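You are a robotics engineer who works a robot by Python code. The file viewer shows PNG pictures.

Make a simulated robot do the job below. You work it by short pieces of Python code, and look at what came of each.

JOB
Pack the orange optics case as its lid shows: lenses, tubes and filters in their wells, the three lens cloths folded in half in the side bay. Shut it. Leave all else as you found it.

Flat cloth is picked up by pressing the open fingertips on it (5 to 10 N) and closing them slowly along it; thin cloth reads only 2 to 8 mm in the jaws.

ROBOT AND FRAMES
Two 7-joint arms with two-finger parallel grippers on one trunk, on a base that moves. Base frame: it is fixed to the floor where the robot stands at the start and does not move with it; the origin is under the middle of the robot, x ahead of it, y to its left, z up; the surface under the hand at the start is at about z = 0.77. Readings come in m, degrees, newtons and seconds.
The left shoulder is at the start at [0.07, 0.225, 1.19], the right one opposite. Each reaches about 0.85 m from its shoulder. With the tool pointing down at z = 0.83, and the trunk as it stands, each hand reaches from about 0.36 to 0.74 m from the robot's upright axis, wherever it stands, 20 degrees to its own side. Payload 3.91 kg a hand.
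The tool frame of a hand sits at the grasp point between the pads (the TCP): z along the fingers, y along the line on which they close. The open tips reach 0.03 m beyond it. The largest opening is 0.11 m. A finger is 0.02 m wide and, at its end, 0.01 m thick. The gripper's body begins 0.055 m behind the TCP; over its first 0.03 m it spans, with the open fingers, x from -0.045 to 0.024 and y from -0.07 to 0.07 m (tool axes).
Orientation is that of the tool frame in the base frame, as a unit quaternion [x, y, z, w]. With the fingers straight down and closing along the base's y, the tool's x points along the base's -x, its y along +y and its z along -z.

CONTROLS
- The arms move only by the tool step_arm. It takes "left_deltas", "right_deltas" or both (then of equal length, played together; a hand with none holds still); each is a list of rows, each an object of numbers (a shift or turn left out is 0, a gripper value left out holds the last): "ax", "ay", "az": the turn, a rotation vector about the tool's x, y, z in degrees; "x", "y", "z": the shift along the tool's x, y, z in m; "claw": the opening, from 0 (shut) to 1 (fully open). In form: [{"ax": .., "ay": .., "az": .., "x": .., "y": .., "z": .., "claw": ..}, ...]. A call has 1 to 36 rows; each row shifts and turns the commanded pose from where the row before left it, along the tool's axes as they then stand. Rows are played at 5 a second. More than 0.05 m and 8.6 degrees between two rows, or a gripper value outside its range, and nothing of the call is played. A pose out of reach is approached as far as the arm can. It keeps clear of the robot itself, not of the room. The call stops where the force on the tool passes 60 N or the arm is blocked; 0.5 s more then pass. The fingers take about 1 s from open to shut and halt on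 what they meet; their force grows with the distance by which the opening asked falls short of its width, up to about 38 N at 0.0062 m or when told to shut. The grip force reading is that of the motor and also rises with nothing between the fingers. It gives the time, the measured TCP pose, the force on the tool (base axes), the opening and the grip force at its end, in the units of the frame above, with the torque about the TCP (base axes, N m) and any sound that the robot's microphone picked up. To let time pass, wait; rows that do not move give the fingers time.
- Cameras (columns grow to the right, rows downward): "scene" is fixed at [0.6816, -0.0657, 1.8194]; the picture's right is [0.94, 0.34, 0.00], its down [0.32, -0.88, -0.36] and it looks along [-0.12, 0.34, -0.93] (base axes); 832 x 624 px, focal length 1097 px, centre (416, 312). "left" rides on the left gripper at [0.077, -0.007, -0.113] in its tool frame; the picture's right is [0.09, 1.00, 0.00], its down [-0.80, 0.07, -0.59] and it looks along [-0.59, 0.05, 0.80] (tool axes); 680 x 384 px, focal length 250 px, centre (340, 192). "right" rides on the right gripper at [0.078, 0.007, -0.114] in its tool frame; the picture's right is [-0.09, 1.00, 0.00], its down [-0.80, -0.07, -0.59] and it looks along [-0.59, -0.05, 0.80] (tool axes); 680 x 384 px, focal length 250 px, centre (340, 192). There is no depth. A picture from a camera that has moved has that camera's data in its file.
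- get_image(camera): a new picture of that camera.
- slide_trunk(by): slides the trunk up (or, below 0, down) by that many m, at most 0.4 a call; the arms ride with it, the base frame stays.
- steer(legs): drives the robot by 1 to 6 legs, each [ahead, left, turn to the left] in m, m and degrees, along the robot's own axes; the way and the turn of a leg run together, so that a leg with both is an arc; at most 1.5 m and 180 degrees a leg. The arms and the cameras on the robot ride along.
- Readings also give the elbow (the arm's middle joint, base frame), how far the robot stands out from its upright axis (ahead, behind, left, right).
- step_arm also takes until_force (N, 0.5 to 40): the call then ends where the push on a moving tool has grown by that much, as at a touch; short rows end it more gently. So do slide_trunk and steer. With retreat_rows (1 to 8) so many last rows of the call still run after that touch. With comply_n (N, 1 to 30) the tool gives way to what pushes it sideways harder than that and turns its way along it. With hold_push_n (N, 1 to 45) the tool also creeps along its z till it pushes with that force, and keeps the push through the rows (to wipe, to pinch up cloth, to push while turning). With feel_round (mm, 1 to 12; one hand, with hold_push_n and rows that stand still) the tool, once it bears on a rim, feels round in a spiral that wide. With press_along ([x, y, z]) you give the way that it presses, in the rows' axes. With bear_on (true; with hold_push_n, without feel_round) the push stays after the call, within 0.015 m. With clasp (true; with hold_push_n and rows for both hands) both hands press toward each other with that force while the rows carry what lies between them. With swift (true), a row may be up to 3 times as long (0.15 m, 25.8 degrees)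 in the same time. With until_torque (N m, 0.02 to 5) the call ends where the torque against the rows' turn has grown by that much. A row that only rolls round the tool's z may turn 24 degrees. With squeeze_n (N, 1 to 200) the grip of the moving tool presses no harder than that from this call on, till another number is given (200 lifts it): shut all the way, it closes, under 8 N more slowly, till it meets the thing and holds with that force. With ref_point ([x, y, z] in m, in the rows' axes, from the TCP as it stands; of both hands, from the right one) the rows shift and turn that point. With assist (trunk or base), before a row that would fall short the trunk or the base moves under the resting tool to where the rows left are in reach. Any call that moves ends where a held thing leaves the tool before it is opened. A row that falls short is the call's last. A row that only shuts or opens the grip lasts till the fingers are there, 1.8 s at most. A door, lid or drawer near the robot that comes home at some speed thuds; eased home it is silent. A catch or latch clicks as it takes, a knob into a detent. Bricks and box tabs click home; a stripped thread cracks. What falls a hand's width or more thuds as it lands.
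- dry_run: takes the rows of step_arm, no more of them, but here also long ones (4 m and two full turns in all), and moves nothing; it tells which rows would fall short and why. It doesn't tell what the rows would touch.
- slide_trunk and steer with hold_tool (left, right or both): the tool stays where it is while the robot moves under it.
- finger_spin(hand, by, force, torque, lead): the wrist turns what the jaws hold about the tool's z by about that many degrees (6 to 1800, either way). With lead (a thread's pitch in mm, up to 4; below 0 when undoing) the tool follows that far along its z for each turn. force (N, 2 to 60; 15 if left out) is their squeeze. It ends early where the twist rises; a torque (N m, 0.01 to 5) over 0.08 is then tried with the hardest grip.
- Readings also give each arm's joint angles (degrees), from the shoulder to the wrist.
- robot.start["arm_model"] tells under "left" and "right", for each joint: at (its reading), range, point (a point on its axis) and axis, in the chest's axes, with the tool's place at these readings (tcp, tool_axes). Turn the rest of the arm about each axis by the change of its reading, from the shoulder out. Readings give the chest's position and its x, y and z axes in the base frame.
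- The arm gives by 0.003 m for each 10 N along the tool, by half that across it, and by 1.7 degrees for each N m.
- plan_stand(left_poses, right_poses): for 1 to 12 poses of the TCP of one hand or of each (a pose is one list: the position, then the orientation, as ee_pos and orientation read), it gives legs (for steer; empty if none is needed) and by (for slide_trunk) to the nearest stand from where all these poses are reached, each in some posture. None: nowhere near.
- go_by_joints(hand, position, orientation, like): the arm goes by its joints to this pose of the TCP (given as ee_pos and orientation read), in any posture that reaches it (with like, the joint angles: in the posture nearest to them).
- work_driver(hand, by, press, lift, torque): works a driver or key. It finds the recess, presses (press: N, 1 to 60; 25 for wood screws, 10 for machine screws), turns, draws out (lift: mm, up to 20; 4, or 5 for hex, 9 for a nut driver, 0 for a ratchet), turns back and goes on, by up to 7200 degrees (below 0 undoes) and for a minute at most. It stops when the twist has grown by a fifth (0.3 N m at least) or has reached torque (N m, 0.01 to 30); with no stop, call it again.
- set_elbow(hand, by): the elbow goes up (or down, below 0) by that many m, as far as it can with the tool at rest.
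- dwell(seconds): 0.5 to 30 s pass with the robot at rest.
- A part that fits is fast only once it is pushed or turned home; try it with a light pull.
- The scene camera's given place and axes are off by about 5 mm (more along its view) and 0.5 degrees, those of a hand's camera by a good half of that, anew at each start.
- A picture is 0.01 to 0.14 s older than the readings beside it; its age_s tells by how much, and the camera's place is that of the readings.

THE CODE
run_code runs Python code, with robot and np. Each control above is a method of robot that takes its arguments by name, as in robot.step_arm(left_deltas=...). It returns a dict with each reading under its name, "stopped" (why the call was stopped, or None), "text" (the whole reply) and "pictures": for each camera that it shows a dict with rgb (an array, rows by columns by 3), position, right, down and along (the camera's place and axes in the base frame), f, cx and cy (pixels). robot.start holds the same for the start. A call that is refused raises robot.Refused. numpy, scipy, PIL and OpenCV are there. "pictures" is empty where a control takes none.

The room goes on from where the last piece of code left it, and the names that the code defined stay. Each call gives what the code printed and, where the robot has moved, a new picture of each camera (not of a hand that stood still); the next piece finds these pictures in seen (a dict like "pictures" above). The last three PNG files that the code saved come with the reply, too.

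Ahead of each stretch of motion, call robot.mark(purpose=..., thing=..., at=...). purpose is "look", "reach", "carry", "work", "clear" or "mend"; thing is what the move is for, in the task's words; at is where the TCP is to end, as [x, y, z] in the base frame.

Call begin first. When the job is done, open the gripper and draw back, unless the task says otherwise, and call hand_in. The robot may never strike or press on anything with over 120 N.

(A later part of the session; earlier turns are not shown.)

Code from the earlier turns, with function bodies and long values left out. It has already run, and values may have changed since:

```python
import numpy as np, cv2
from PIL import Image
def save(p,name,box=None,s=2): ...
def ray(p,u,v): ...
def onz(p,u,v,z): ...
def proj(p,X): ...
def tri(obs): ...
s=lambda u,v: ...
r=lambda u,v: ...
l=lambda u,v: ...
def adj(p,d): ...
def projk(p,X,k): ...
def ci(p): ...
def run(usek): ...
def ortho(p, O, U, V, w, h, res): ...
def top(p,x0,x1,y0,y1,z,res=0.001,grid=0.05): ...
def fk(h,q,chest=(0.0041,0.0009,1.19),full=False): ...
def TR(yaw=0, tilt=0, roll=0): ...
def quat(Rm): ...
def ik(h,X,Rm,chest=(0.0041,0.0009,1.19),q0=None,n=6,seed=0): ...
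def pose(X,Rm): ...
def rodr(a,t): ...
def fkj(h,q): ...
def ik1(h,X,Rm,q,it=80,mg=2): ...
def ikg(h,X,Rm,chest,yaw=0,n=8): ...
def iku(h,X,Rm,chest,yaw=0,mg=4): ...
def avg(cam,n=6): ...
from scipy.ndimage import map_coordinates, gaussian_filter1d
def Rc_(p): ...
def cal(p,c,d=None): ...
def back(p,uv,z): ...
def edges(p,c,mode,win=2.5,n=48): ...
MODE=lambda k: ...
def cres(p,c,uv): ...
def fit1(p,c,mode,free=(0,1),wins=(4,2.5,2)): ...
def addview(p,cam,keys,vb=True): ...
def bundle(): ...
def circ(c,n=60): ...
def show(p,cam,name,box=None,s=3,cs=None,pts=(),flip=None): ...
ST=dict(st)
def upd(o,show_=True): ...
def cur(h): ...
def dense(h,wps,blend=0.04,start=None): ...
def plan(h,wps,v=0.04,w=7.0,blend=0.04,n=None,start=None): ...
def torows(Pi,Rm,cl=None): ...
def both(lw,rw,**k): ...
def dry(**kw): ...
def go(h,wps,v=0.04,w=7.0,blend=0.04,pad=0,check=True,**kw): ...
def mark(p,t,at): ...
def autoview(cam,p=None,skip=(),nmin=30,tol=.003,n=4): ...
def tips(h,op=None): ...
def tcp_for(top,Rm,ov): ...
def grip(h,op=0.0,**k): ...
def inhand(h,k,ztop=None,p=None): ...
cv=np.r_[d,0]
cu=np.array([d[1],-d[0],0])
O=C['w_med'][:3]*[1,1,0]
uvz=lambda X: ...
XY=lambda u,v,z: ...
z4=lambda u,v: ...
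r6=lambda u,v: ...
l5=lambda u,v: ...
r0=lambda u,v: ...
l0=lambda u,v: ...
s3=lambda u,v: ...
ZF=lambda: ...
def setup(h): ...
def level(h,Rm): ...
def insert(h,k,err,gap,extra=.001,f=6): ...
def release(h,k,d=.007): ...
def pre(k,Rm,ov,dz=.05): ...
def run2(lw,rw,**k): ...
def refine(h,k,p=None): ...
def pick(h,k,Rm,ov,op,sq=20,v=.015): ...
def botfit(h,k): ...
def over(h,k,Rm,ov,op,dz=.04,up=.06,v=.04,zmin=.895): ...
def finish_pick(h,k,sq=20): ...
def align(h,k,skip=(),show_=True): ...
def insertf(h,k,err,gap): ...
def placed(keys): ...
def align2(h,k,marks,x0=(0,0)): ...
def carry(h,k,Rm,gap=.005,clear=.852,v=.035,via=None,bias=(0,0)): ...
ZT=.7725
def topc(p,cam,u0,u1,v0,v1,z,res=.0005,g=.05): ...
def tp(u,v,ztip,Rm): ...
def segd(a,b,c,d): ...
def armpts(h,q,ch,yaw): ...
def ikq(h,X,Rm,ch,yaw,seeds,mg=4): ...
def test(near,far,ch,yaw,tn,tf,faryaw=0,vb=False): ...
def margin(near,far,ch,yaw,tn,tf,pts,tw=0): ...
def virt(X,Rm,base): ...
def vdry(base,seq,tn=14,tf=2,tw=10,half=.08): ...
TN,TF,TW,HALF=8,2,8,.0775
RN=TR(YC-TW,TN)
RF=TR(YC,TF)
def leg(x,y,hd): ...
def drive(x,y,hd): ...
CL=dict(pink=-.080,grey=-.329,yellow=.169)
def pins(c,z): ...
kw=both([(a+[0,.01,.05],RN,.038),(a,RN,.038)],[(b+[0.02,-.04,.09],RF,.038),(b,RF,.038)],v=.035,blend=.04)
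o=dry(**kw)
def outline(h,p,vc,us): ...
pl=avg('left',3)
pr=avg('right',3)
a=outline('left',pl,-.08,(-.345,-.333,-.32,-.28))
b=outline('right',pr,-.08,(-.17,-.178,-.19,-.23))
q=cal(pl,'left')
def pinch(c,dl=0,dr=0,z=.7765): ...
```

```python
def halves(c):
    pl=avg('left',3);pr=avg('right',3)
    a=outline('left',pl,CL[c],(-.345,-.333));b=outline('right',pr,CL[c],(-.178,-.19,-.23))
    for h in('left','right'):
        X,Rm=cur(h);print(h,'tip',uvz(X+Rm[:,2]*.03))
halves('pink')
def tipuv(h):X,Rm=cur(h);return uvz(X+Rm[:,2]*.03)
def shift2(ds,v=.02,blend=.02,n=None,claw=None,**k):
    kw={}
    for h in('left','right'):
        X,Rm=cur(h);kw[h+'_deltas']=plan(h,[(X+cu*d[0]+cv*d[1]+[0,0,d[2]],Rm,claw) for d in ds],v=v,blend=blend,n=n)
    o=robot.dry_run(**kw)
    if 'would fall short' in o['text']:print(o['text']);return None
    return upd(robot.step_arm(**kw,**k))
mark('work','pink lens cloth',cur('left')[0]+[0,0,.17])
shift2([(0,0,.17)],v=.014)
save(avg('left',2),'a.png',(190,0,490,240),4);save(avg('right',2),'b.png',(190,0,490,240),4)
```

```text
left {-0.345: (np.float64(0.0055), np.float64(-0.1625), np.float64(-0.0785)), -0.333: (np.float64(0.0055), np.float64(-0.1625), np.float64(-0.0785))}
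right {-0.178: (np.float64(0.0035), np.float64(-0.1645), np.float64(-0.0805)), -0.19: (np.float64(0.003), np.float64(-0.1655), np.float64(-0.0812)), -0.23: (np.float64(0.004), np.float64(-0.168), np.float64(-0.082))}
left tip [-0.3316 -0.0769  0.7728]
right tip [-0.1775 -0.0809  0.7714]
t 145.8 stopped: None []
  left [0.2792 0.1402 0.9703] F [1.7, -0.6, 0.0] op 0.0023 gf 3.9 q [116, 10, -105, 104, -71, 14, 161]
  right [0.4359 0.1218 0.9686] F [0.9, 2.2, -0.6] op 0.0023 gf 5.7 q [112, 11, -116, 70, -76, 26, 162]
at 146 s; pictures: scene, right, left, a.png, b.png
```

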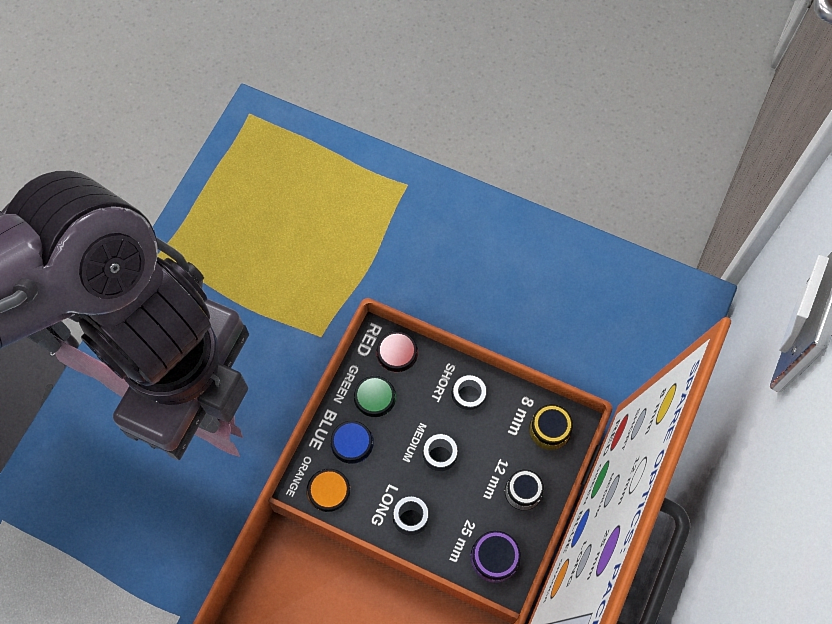

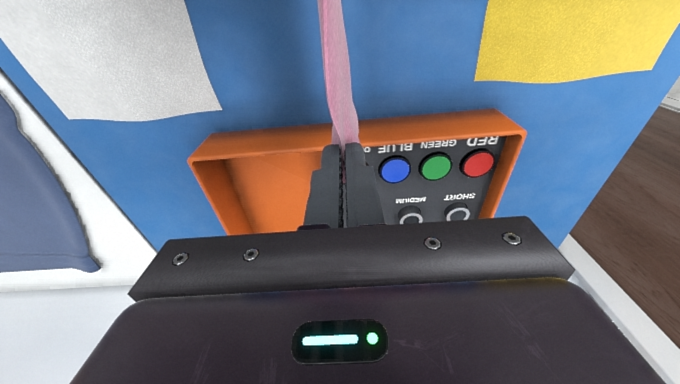

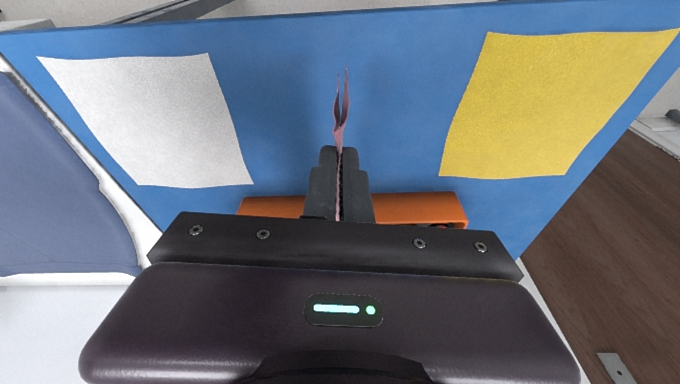

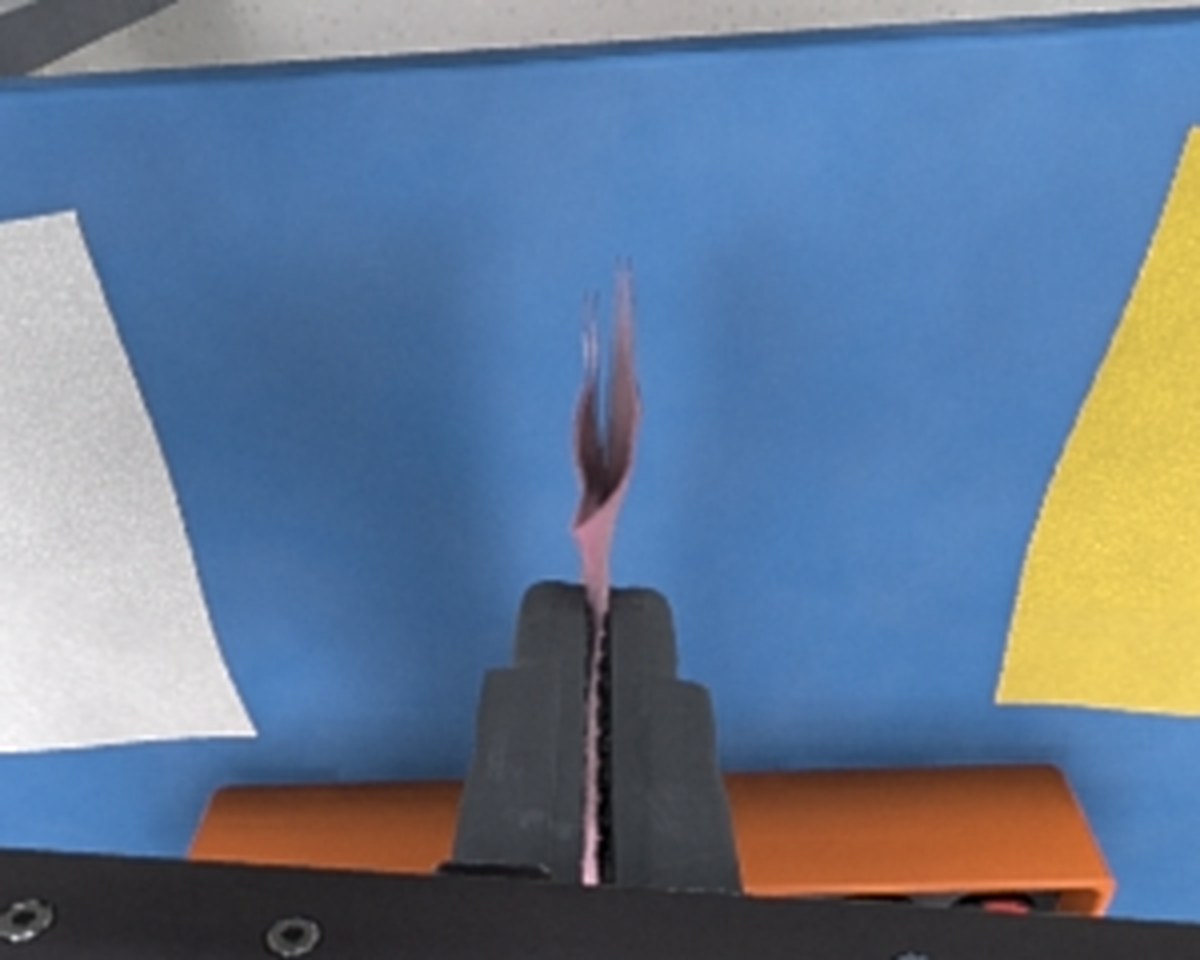

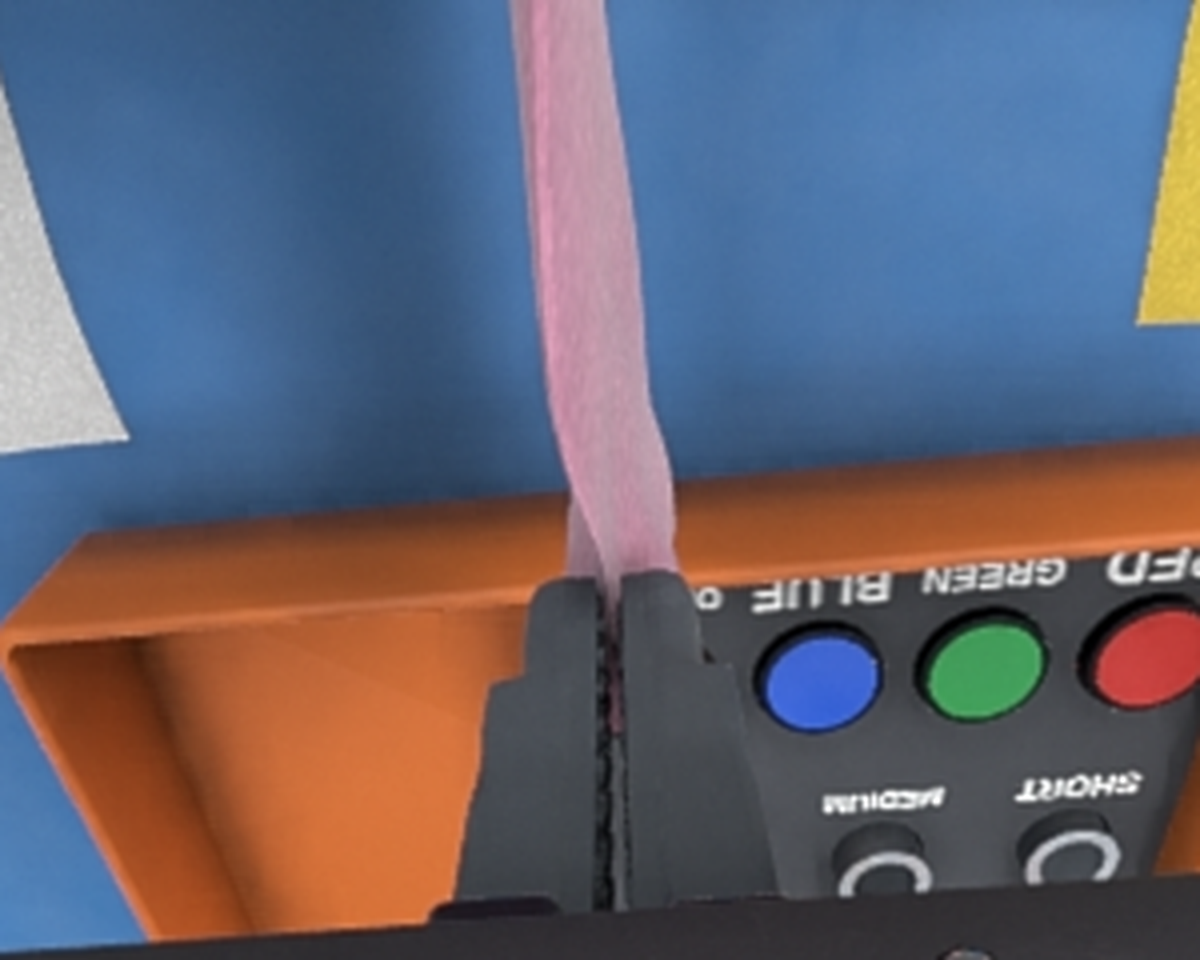

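```python
def pair(pts,v=.02,blend=.02,claw=None,n=None,uc=-.002,go_=True,**k):
    """pts: (v, tip z) of both pinches over the bay"""
    kw=both([(tp(uc-SEP/2,a,z,RN),RN,claw) for a,z in pts],[(tp(uc+SEP/2,a,z,RF),RF,claw) for a,z in pts],v=v,blend=blend)
    o=robot.dry_run(**kw)
    if 'would fall short' in o['text']:print(o['text']);return None
    if go_:
        o=upd(robot.step_arm(**kw,**k));print(tipuv('left'),tipuv('right'))
    return o
SEP=np.linalg.norm((tipuv('left')-tipuv('right'))[:2]);print(SEP)
mark('carry','pink lens cloth',tp(-.08,-.214,.782,RN))
drive(.06,.055,10)
print(tipuv('left'),tipuv('right'))
pair([(-.124,.935),(-.124,.868)],v=.02)
save(avg('left',2),'a.png',(190,0,490,240),4);save(avg('right',2),'b.png',(190,0,490,240),4)
```

```text
0.15475700307255888
t 148.9 stopped: None []
  left [0.49   0.1014 0.9692] F [1.5, -0.2, -0.4] op 0.0023 gf 3.8 q [116, 10, -105, 104, -71, 14, 161]
  right [0.6465 0.0824 0.968 ] F [0.2, 1.4, 1.2] op 0.0023 gf 6.0 q [112, 11, -116, 70, -76, 26, 162]
base [0.0582, 0.0523, 10.2] [0.065, 0.0568, 1.1707]
[-0.1193 -0.0984  0.9395] [ 0.0352 -0.1032  0.938 ]
t 151.4 stopped: None []
  left [0.5282 0.0739 0.8972] F [1.6, -0.7, 0.8] op 0.0023 gf 4.4 q [108, 1, -112, 90, -65, 10, 157]
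  right [0.685  0.0583 0.8981] F [-0.2, 0.5, 0.9] op 0.0023 gf 5.9 q [104, 10, -120, 60, -71, 24, 156]
[-0.0789 -0.1225  0.8675] [ 0.0756 -0.1238  0.8681]
at 152 s; pictures: scene, right, left, a.png, b.png
```

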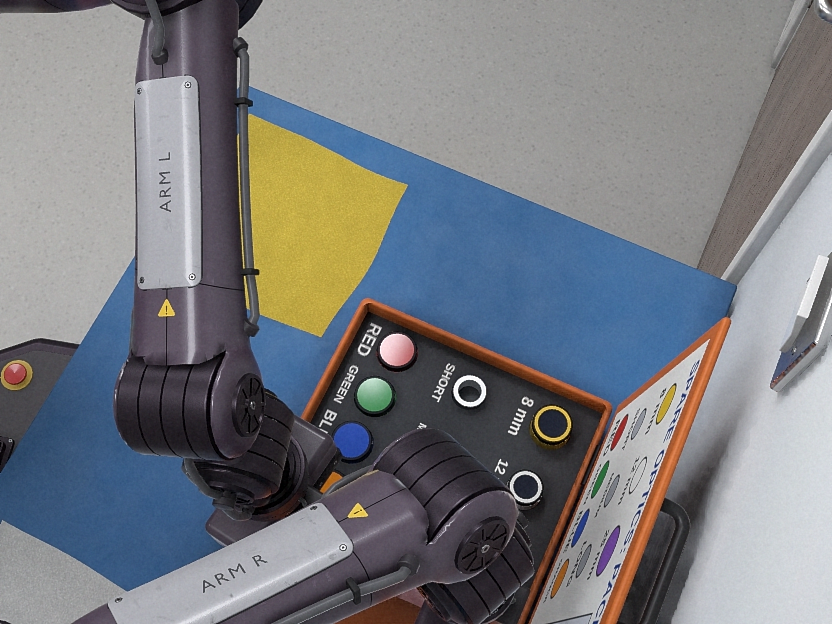

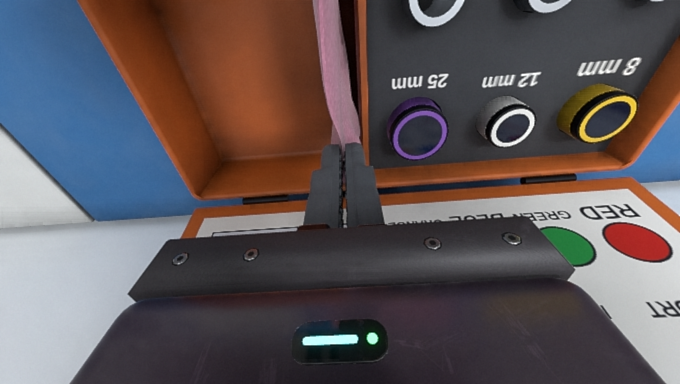

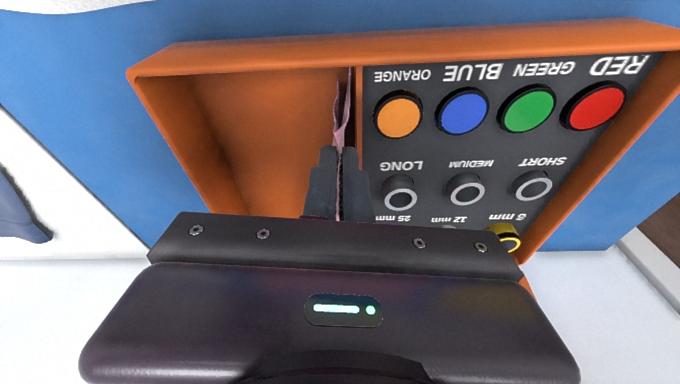

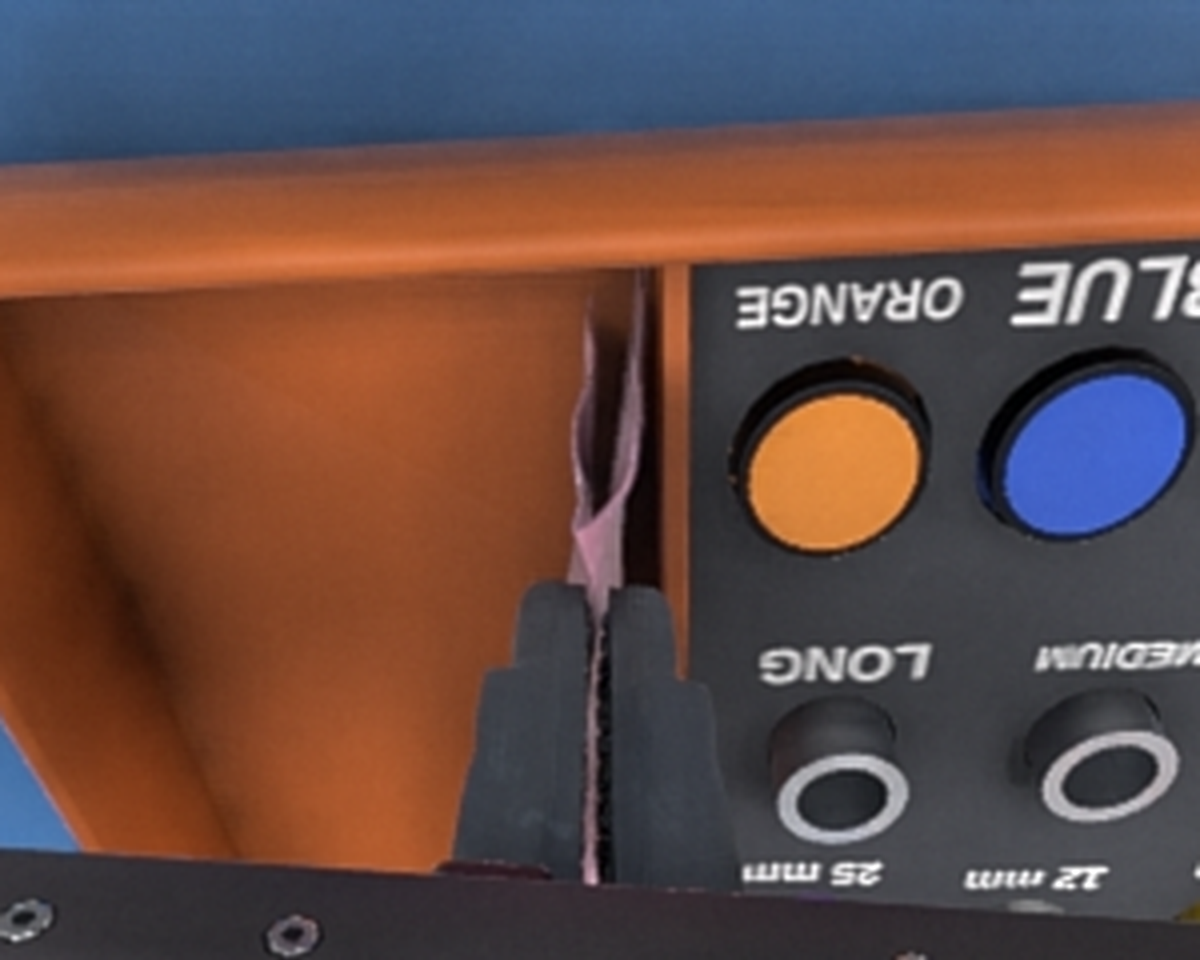

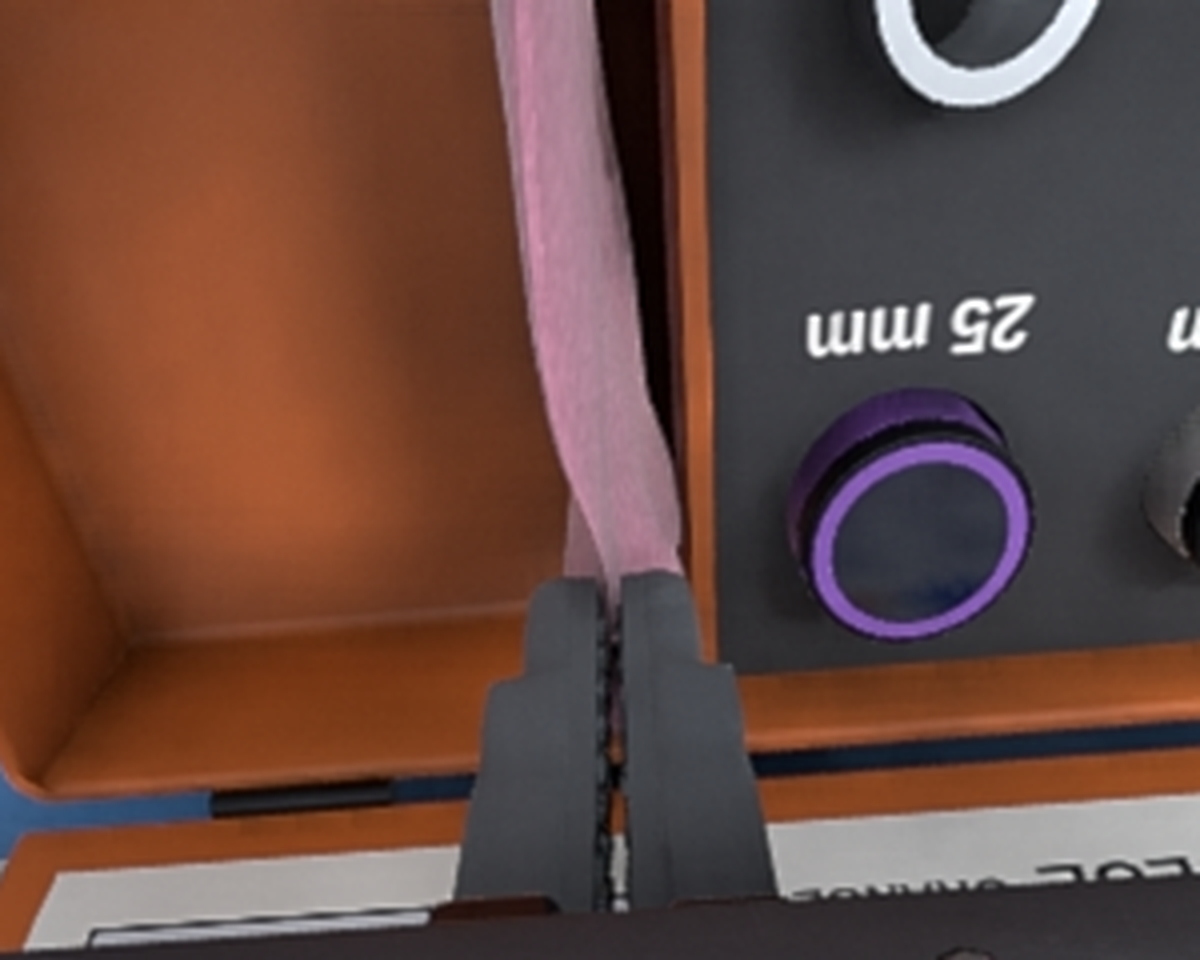

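```python
pair([(-.129,.858),(-.146,.850),(-.178,.824)],v=.009,blend=.01)
save(avg('left',2),'a.png',(190,0,490,240),4);save(avg('right',2),'b.png',(190,0,490,240),4)
```

```text
t 154.9 stopped: None []
  left [0.5229 0.0184 0.8539] F [2.0, 1.0, -0.3] op 0.0023 gf 5.1 q [101, -9, -113, 82, -64, 7, 159]
  right [0.6794 0.005  0.8542] F [-0.2, 1.2, 3.3] op 0.0023 gf 5.9 q [100, 19, -120, 66, -68, 16, 154]
[-0.0791 -0.1781  0.8242] [ 0.0747 -0.1776  0.8242]
at 155 s; pictures: scene, right, left, a.png, b.png
```

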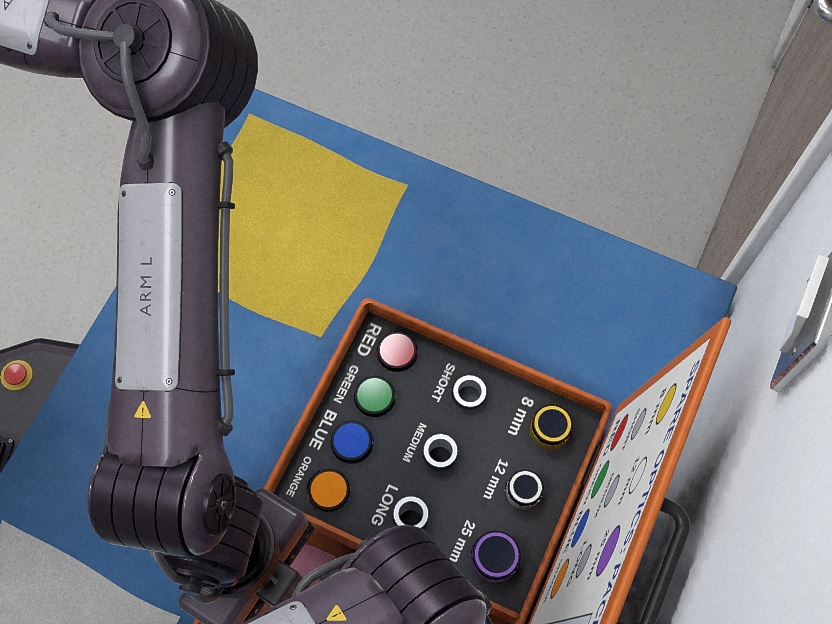

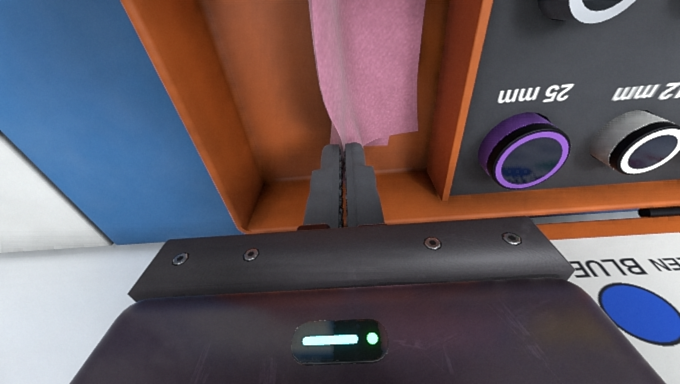

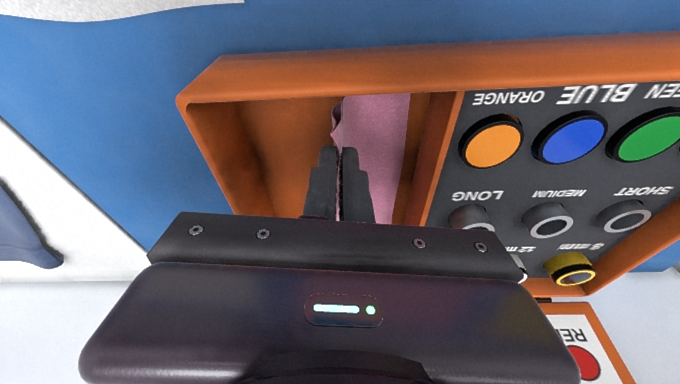

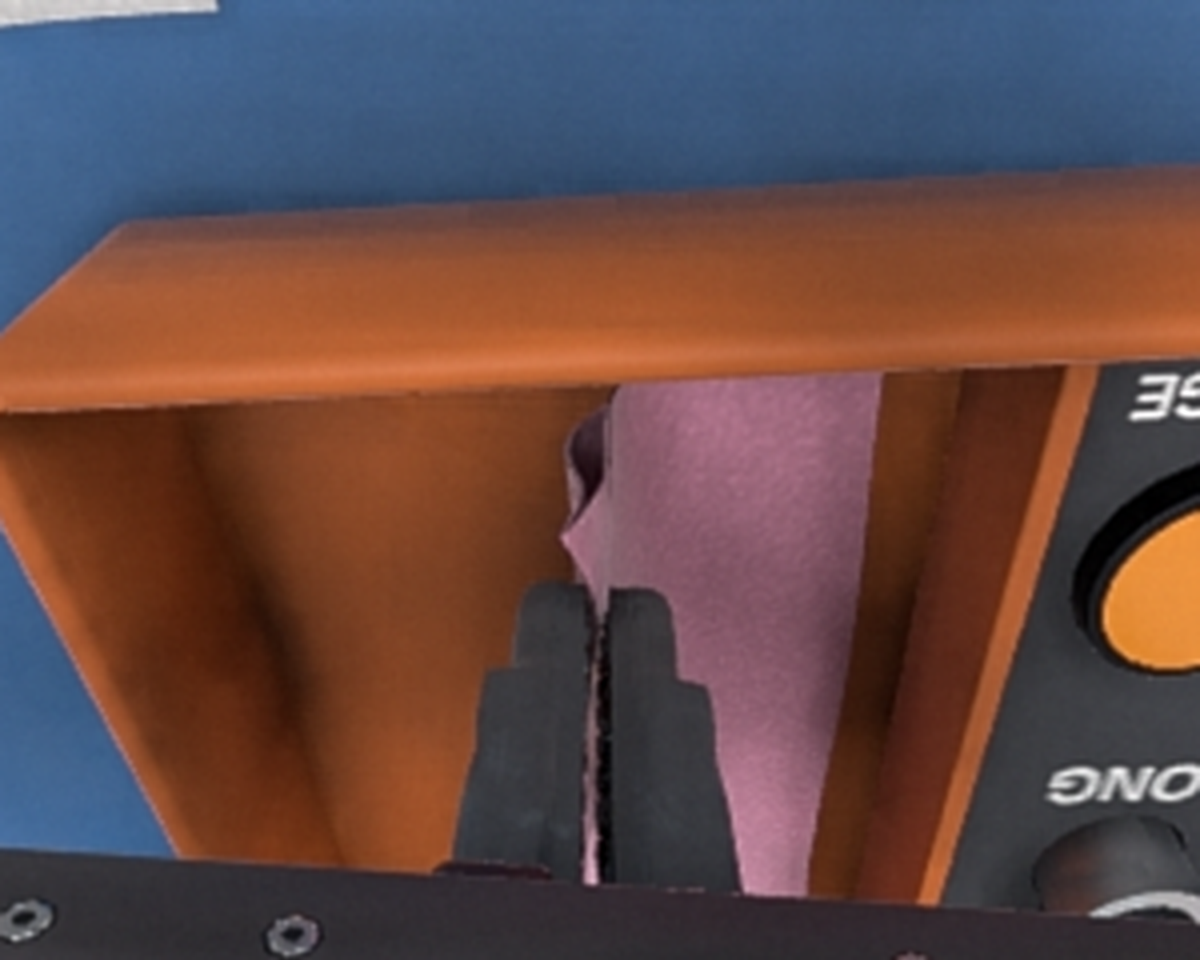

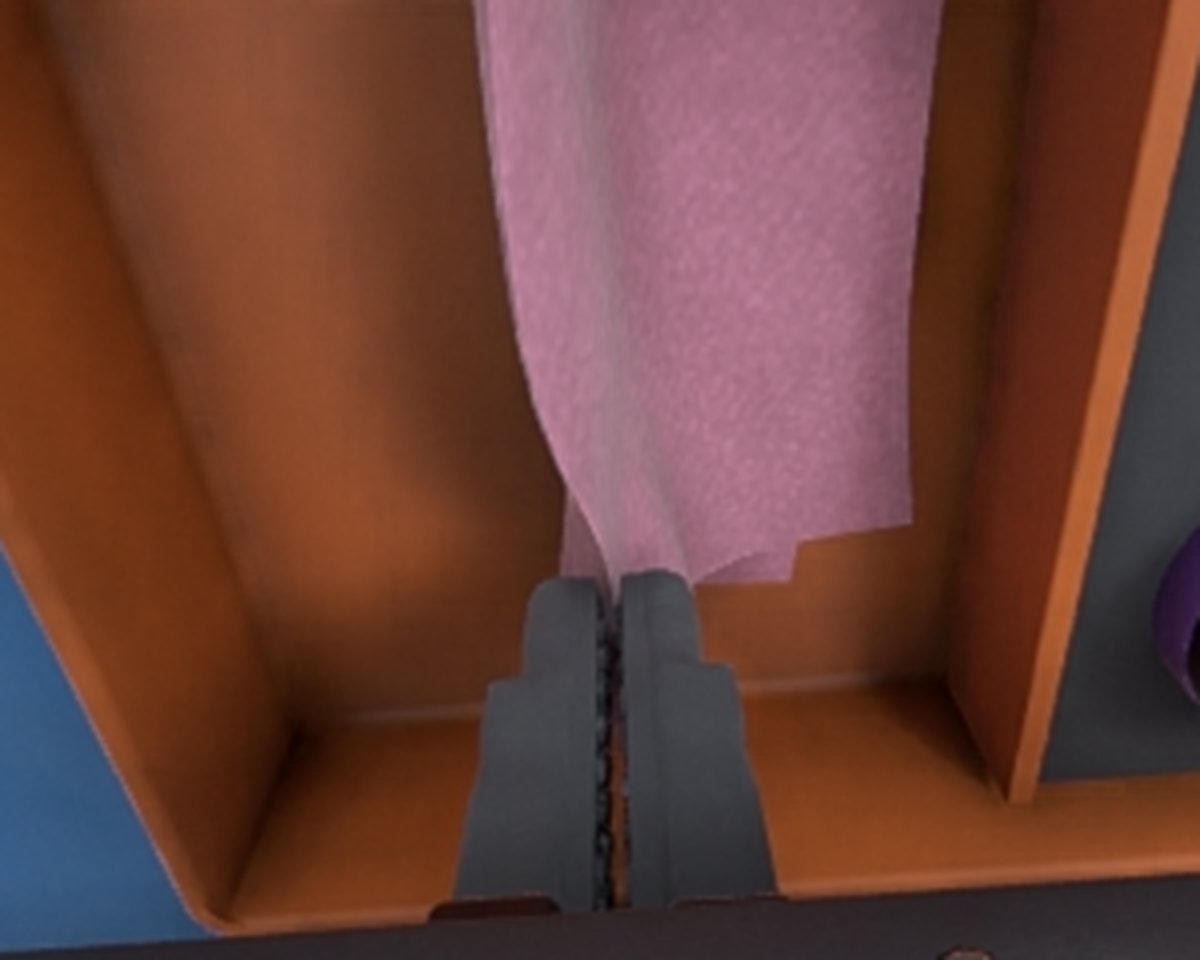

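```python
q=cal(avg('right',1),'right');ql=cal(avg('left',1),'left')
for nm,(u,v) in dict(top=(911,524),topmid=(940,10),bot=(790,581),botb=(797,543),floorBL=(948,682),floorBR=(298,728)).items():print(nm,uvz(onz(q,190+u/4,v/4,.778)))
for nm,(u,v) in dict(top=(880,375),top2=(808,890),floor=(960,370)).items():print(nm,uvz(onz(ql,190+u/4,v/4,.778)))
for z in(.774,.776,.778,.78):print(z,uvz(onz(q,190+948/4,682/4,z)),uvz(onz(q,190+298/4,728/4,z)))
```

```text
top [ 0.0861 -0.1189  0.778 ]
topmid [ 0.0048 -0.1224  0.778 ]
bot [ 0.0964 -0.1423  0.778 ]
botb [ 0.088  -0.1411  0.778 ]
floorBL [ 0.1246 -0.1073  0.778 ]
floorBR [ 0.1232 -0.2533  0.778 ]
top [-0.0999 -0.1254  0.778 ]
top2 [ 0.0519 -0.1242  0.778 ]
floor [-0.1002 -0.111   0.778 ]
0.774 [ 0.1274 -0.1059  0.774 ] [ 0.126  -0.2551  0.774 ]
0.776 [ 0.126  -0.1066  0.776 ] [ 0.1246 -0.2542  0.776 ]
0.778 [ 0.1246 -0.1073  0.778 ] [ 0.1232 -0.2533  0.778 ]
0.78 [ 0.1232 -0.108   0.78  ] [ 0.1218 -0.2524  0.78  ]
at 155 s; pictures: none, as the robot has not moved
```

```python
pair([(-.205,.802),(-.222,.7835)],v=.009,blend=.01)
save(avg('left',2),'a.png',(190,0,490,240),4);save(avg('right',2),'b.png',(190,0,490,240),4)
```

```text
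t 157.2 stopped: None []
  left [ 0.5189 -0.0255  0.8128] F [1.6, 0.0, 0.3] op 0.0023 gf 4.4 q [92, -17, -112, 69, -66, 2, 154]
  right [ 0.6763 -0.04    0.8134] F [0.7, 1.0, 2.3] op 0.0023 gf 5.4 q [95, 26, -118, 69, -66, 11, 150]
[-0.0796 -0.2223  0.7831] [ 0.0756 -0.2226  0.7834]
at 157 s; pictures: scene, right, left, a.png, b.png
```

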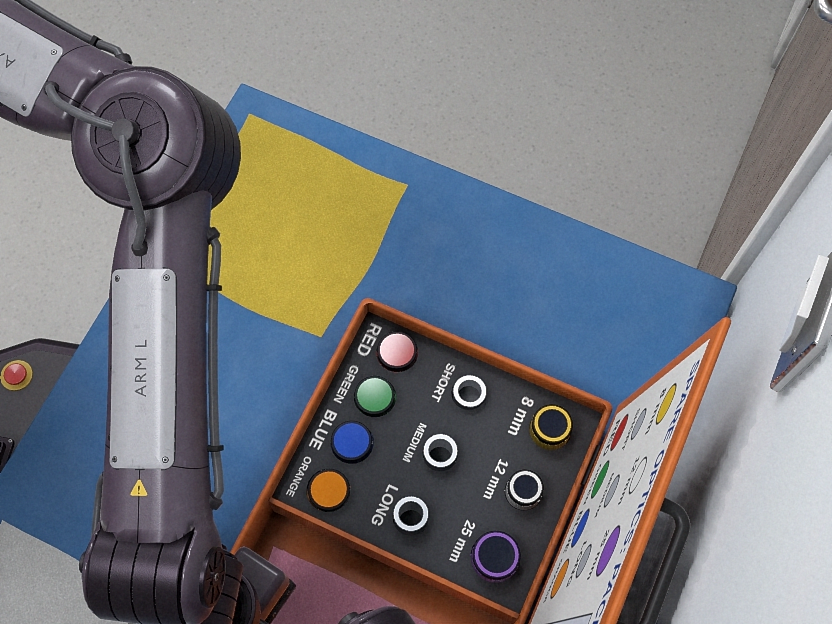

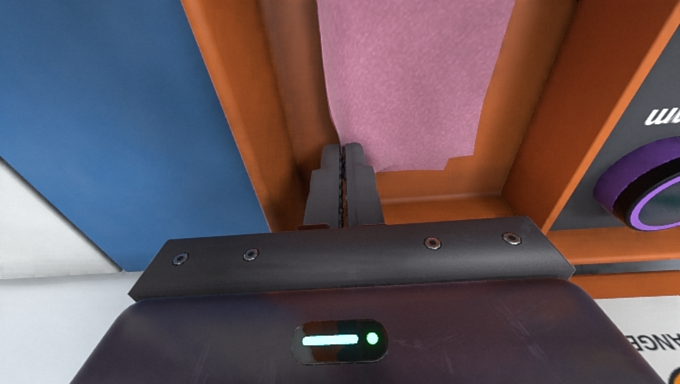

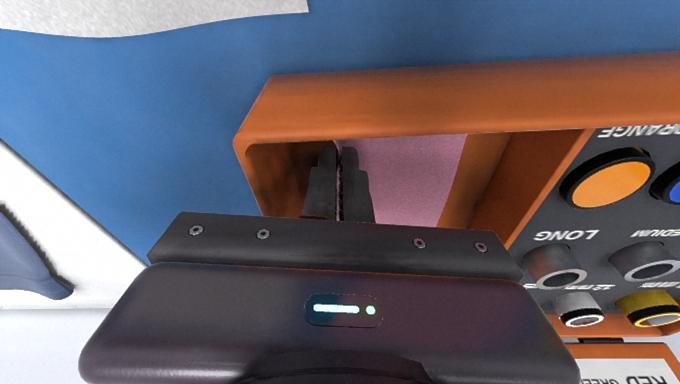

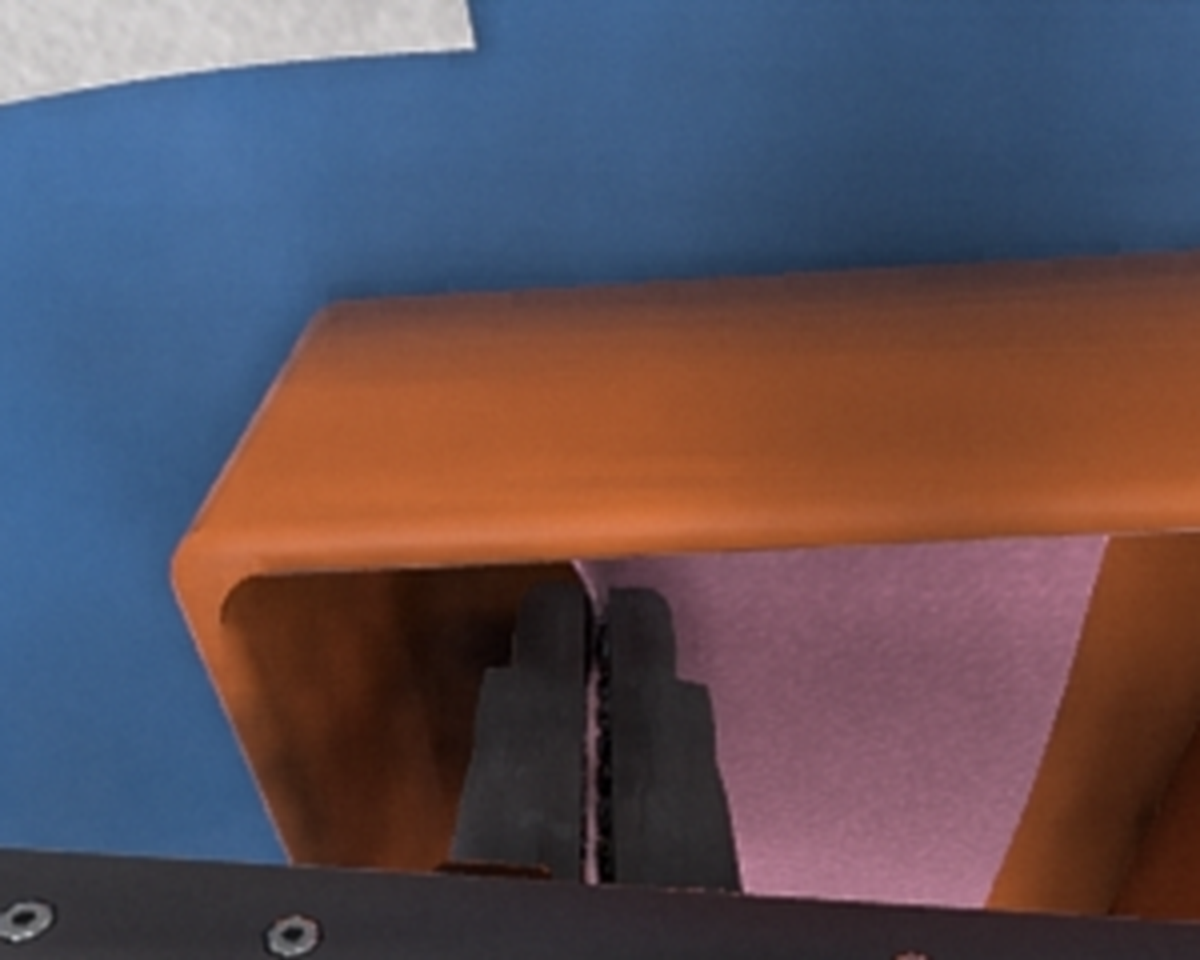

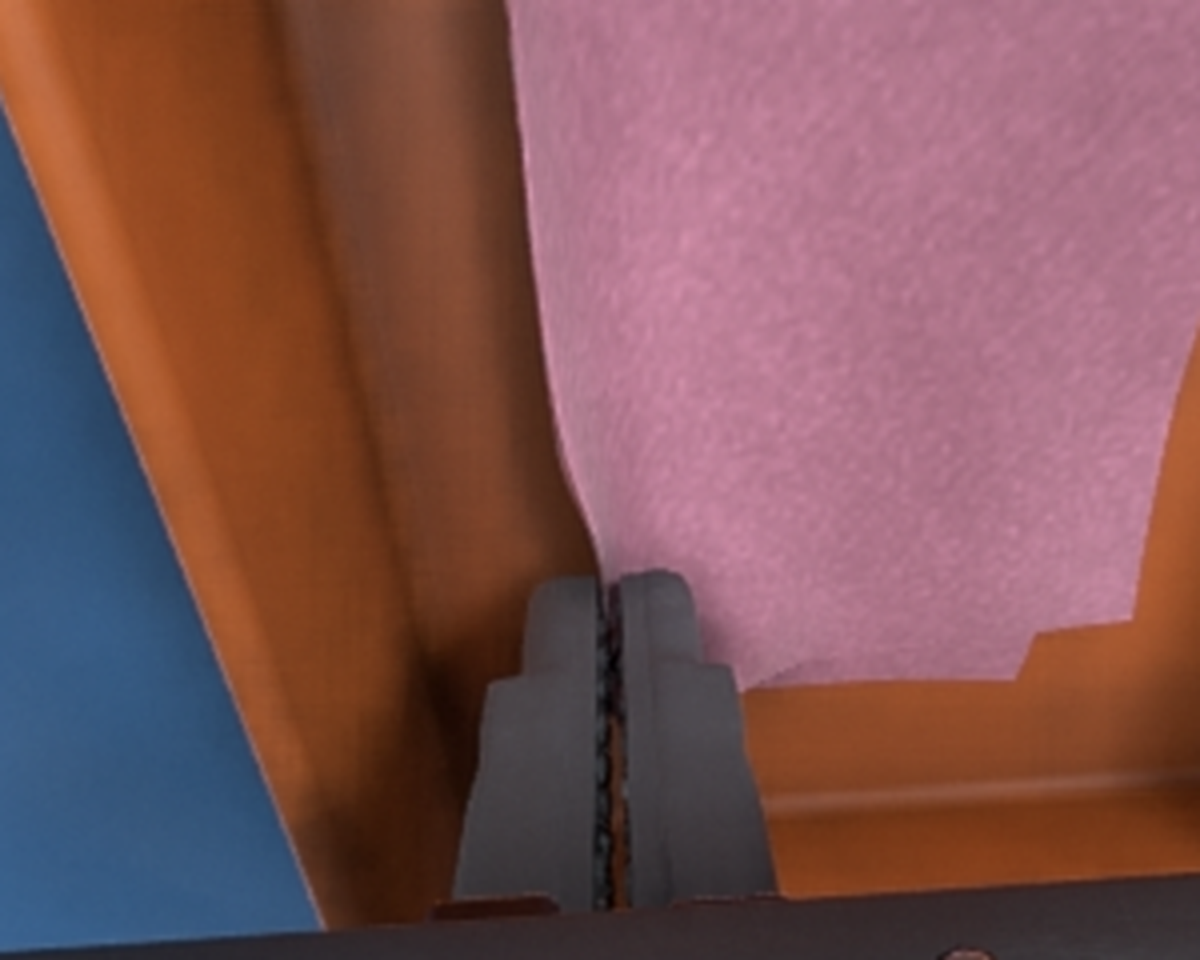

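```python
q=cal(avg('right',1),'right')
for nm,(u,v) in dict(top=(1133,620),bot=(1017,680),crease=(510,5)).items():print(nm,uvz(onz(q,190+u/4,v/4,.779)))
mark('clear','pink lens cloth',cur('left')[0]+[0,0,.11])
r_=[{'claw':.015/.11}];upd(robot.step_arm(left_deltas=r_,right_deltas=r_))
save(avg('right',2),'c.png',(190,0,490,240),3)
shift2([(0,0,.03),(0,.012,.11)],v=.018)
def bayview(name='a.png',z=.781):
    ims=[topc(avg(c,2),c,-.14,.14,-.27,-.09,z,res=.0004) for c in('scene','left','right')];Image.fromarray(np.hstack(ims)).save(name)
bayview()
```

```text
top [ 0.0863 -0.1377  0.779 ]
bot [ 0.0965 -0.1545  0.779 ]
crease [-0.0016 -0.2271  0.779 ]
t 157.9 stopped: None []
  left [ 0.5188 -0.0258  0.8128] F [0.8, 0.2, 0.0] op 0.0152 gf 0.2 q [92, -17, -112, 69, -66, 2, 154]
  right [ 0.6764 -0.0399  0.8133] F [1.5, 1.0, 1.6] op 0.0152 gf 0.2 q [95, 26, -118, 69, -66, 11, 150]
t 160.0 stopped: None []
  left [ 0.5196 -0.0137  0.923 ] F [1.0, 0.1, 0.3] op 0.0152 gf 0.1 q [104, -12, -103, 77, -74, 10, 157]
  right [ 0.6772 -0.0285  0.9243] F [1.8, 0.5, 1.7] op 0.0152 gf 0.1 q [106, 26, -115, 72, -76, 17, 150]
at 160 s; pictures: scene, right, left, c.png, a.png
```

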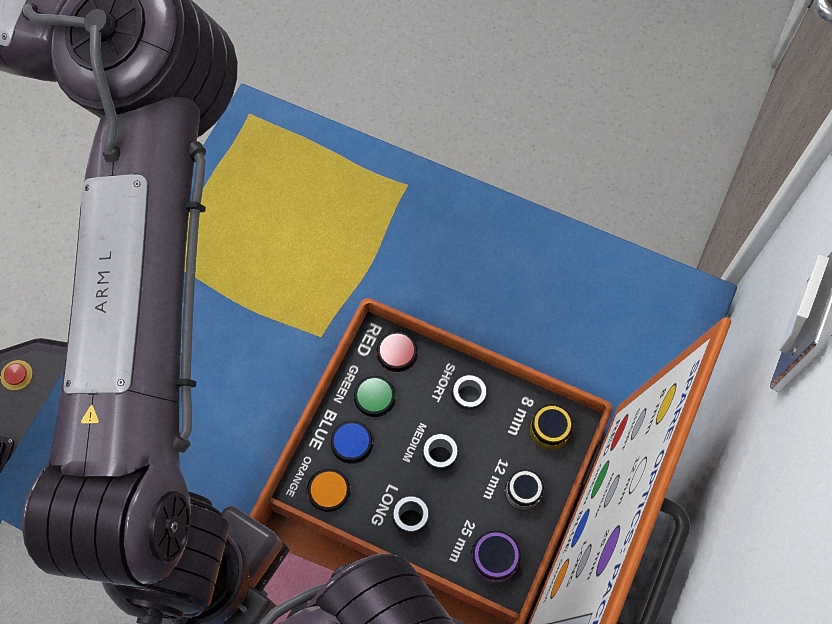

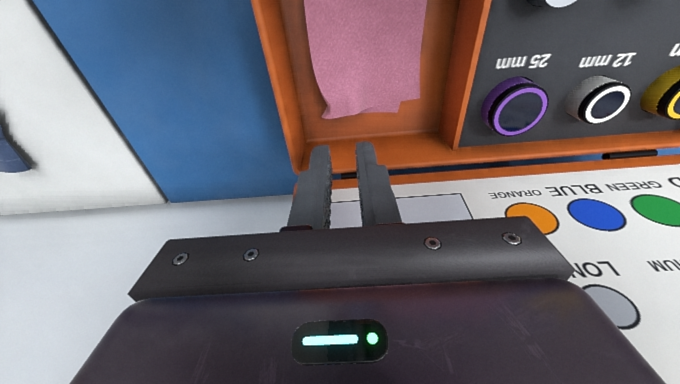

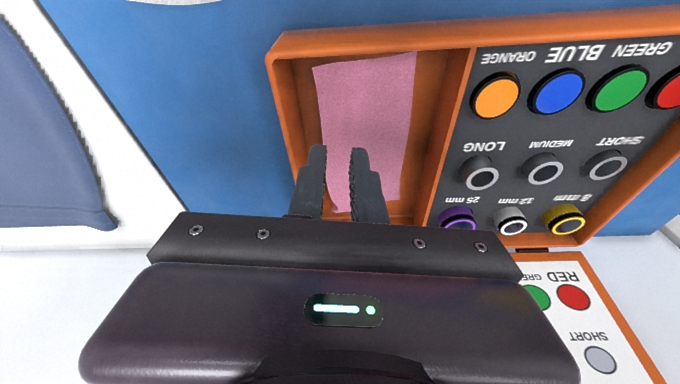

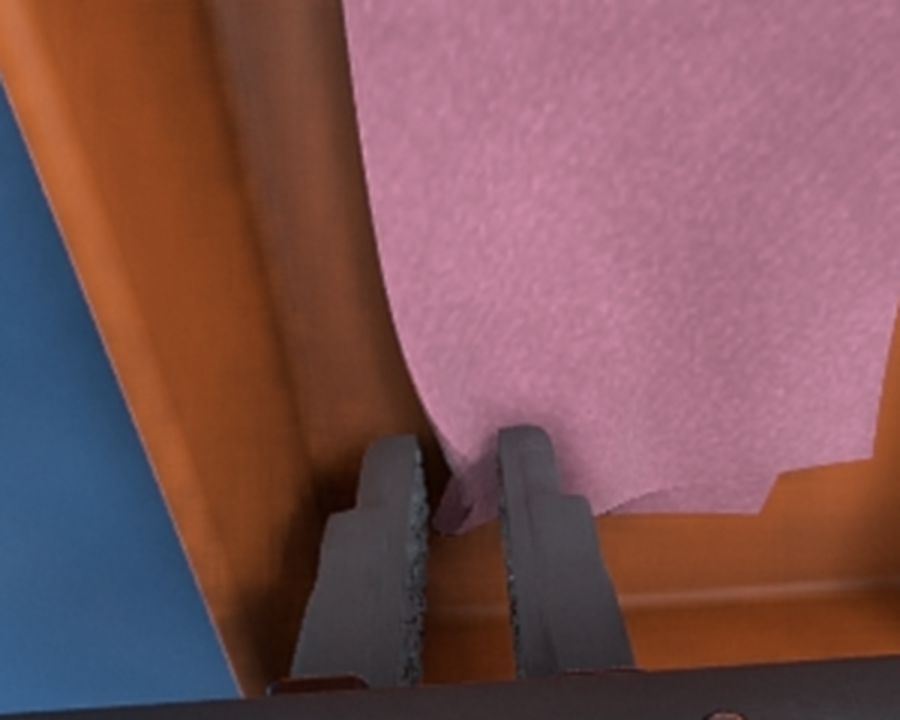

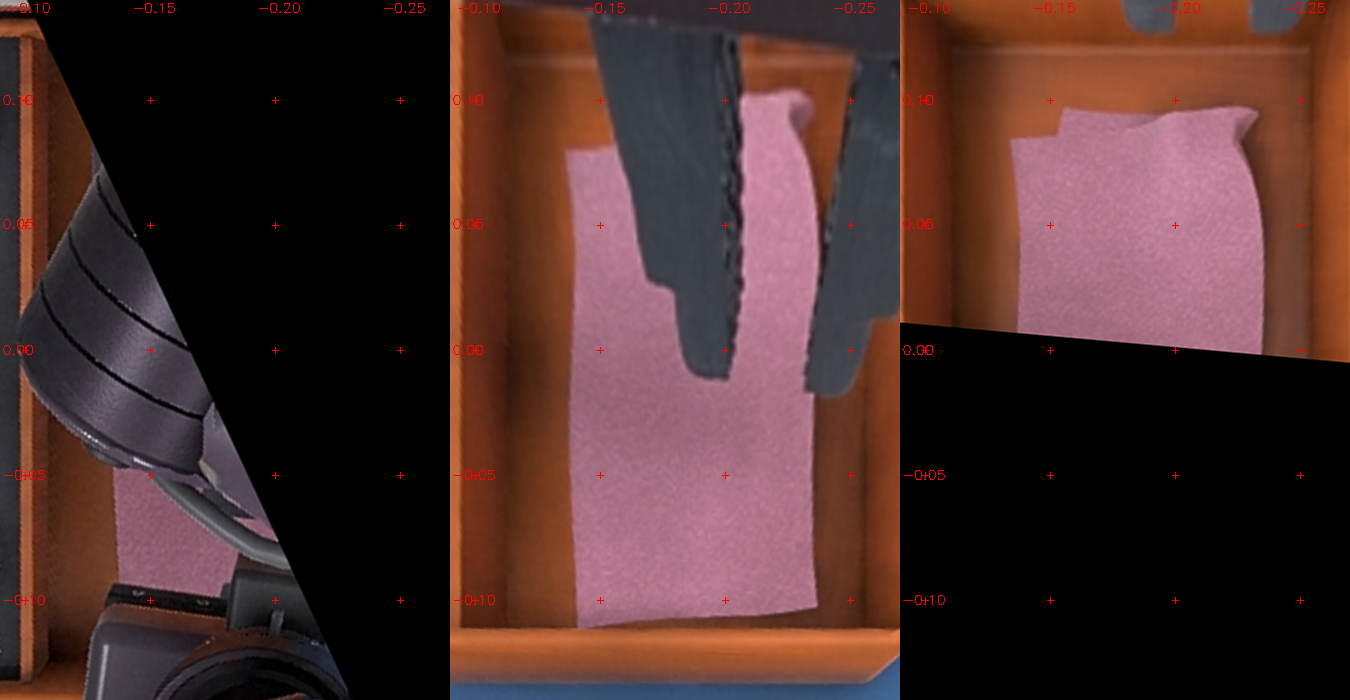

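```python
p=avg('left',8);im=p['rgb'][35:225,290:440].astype(float);im=np.clip((im-50)*1.7,0,255).astype(np.uint8);save(im,'a.png',s=6)
p=avg('right',8);im=p['rgb'][0:140,290:440].astype(float);im=np.clip((im-50)*1.7,0,255).astype(np.uint8);save(im,'b.png',s=7)
```

```text
at 160 s; pictures: a.png, b.png
```

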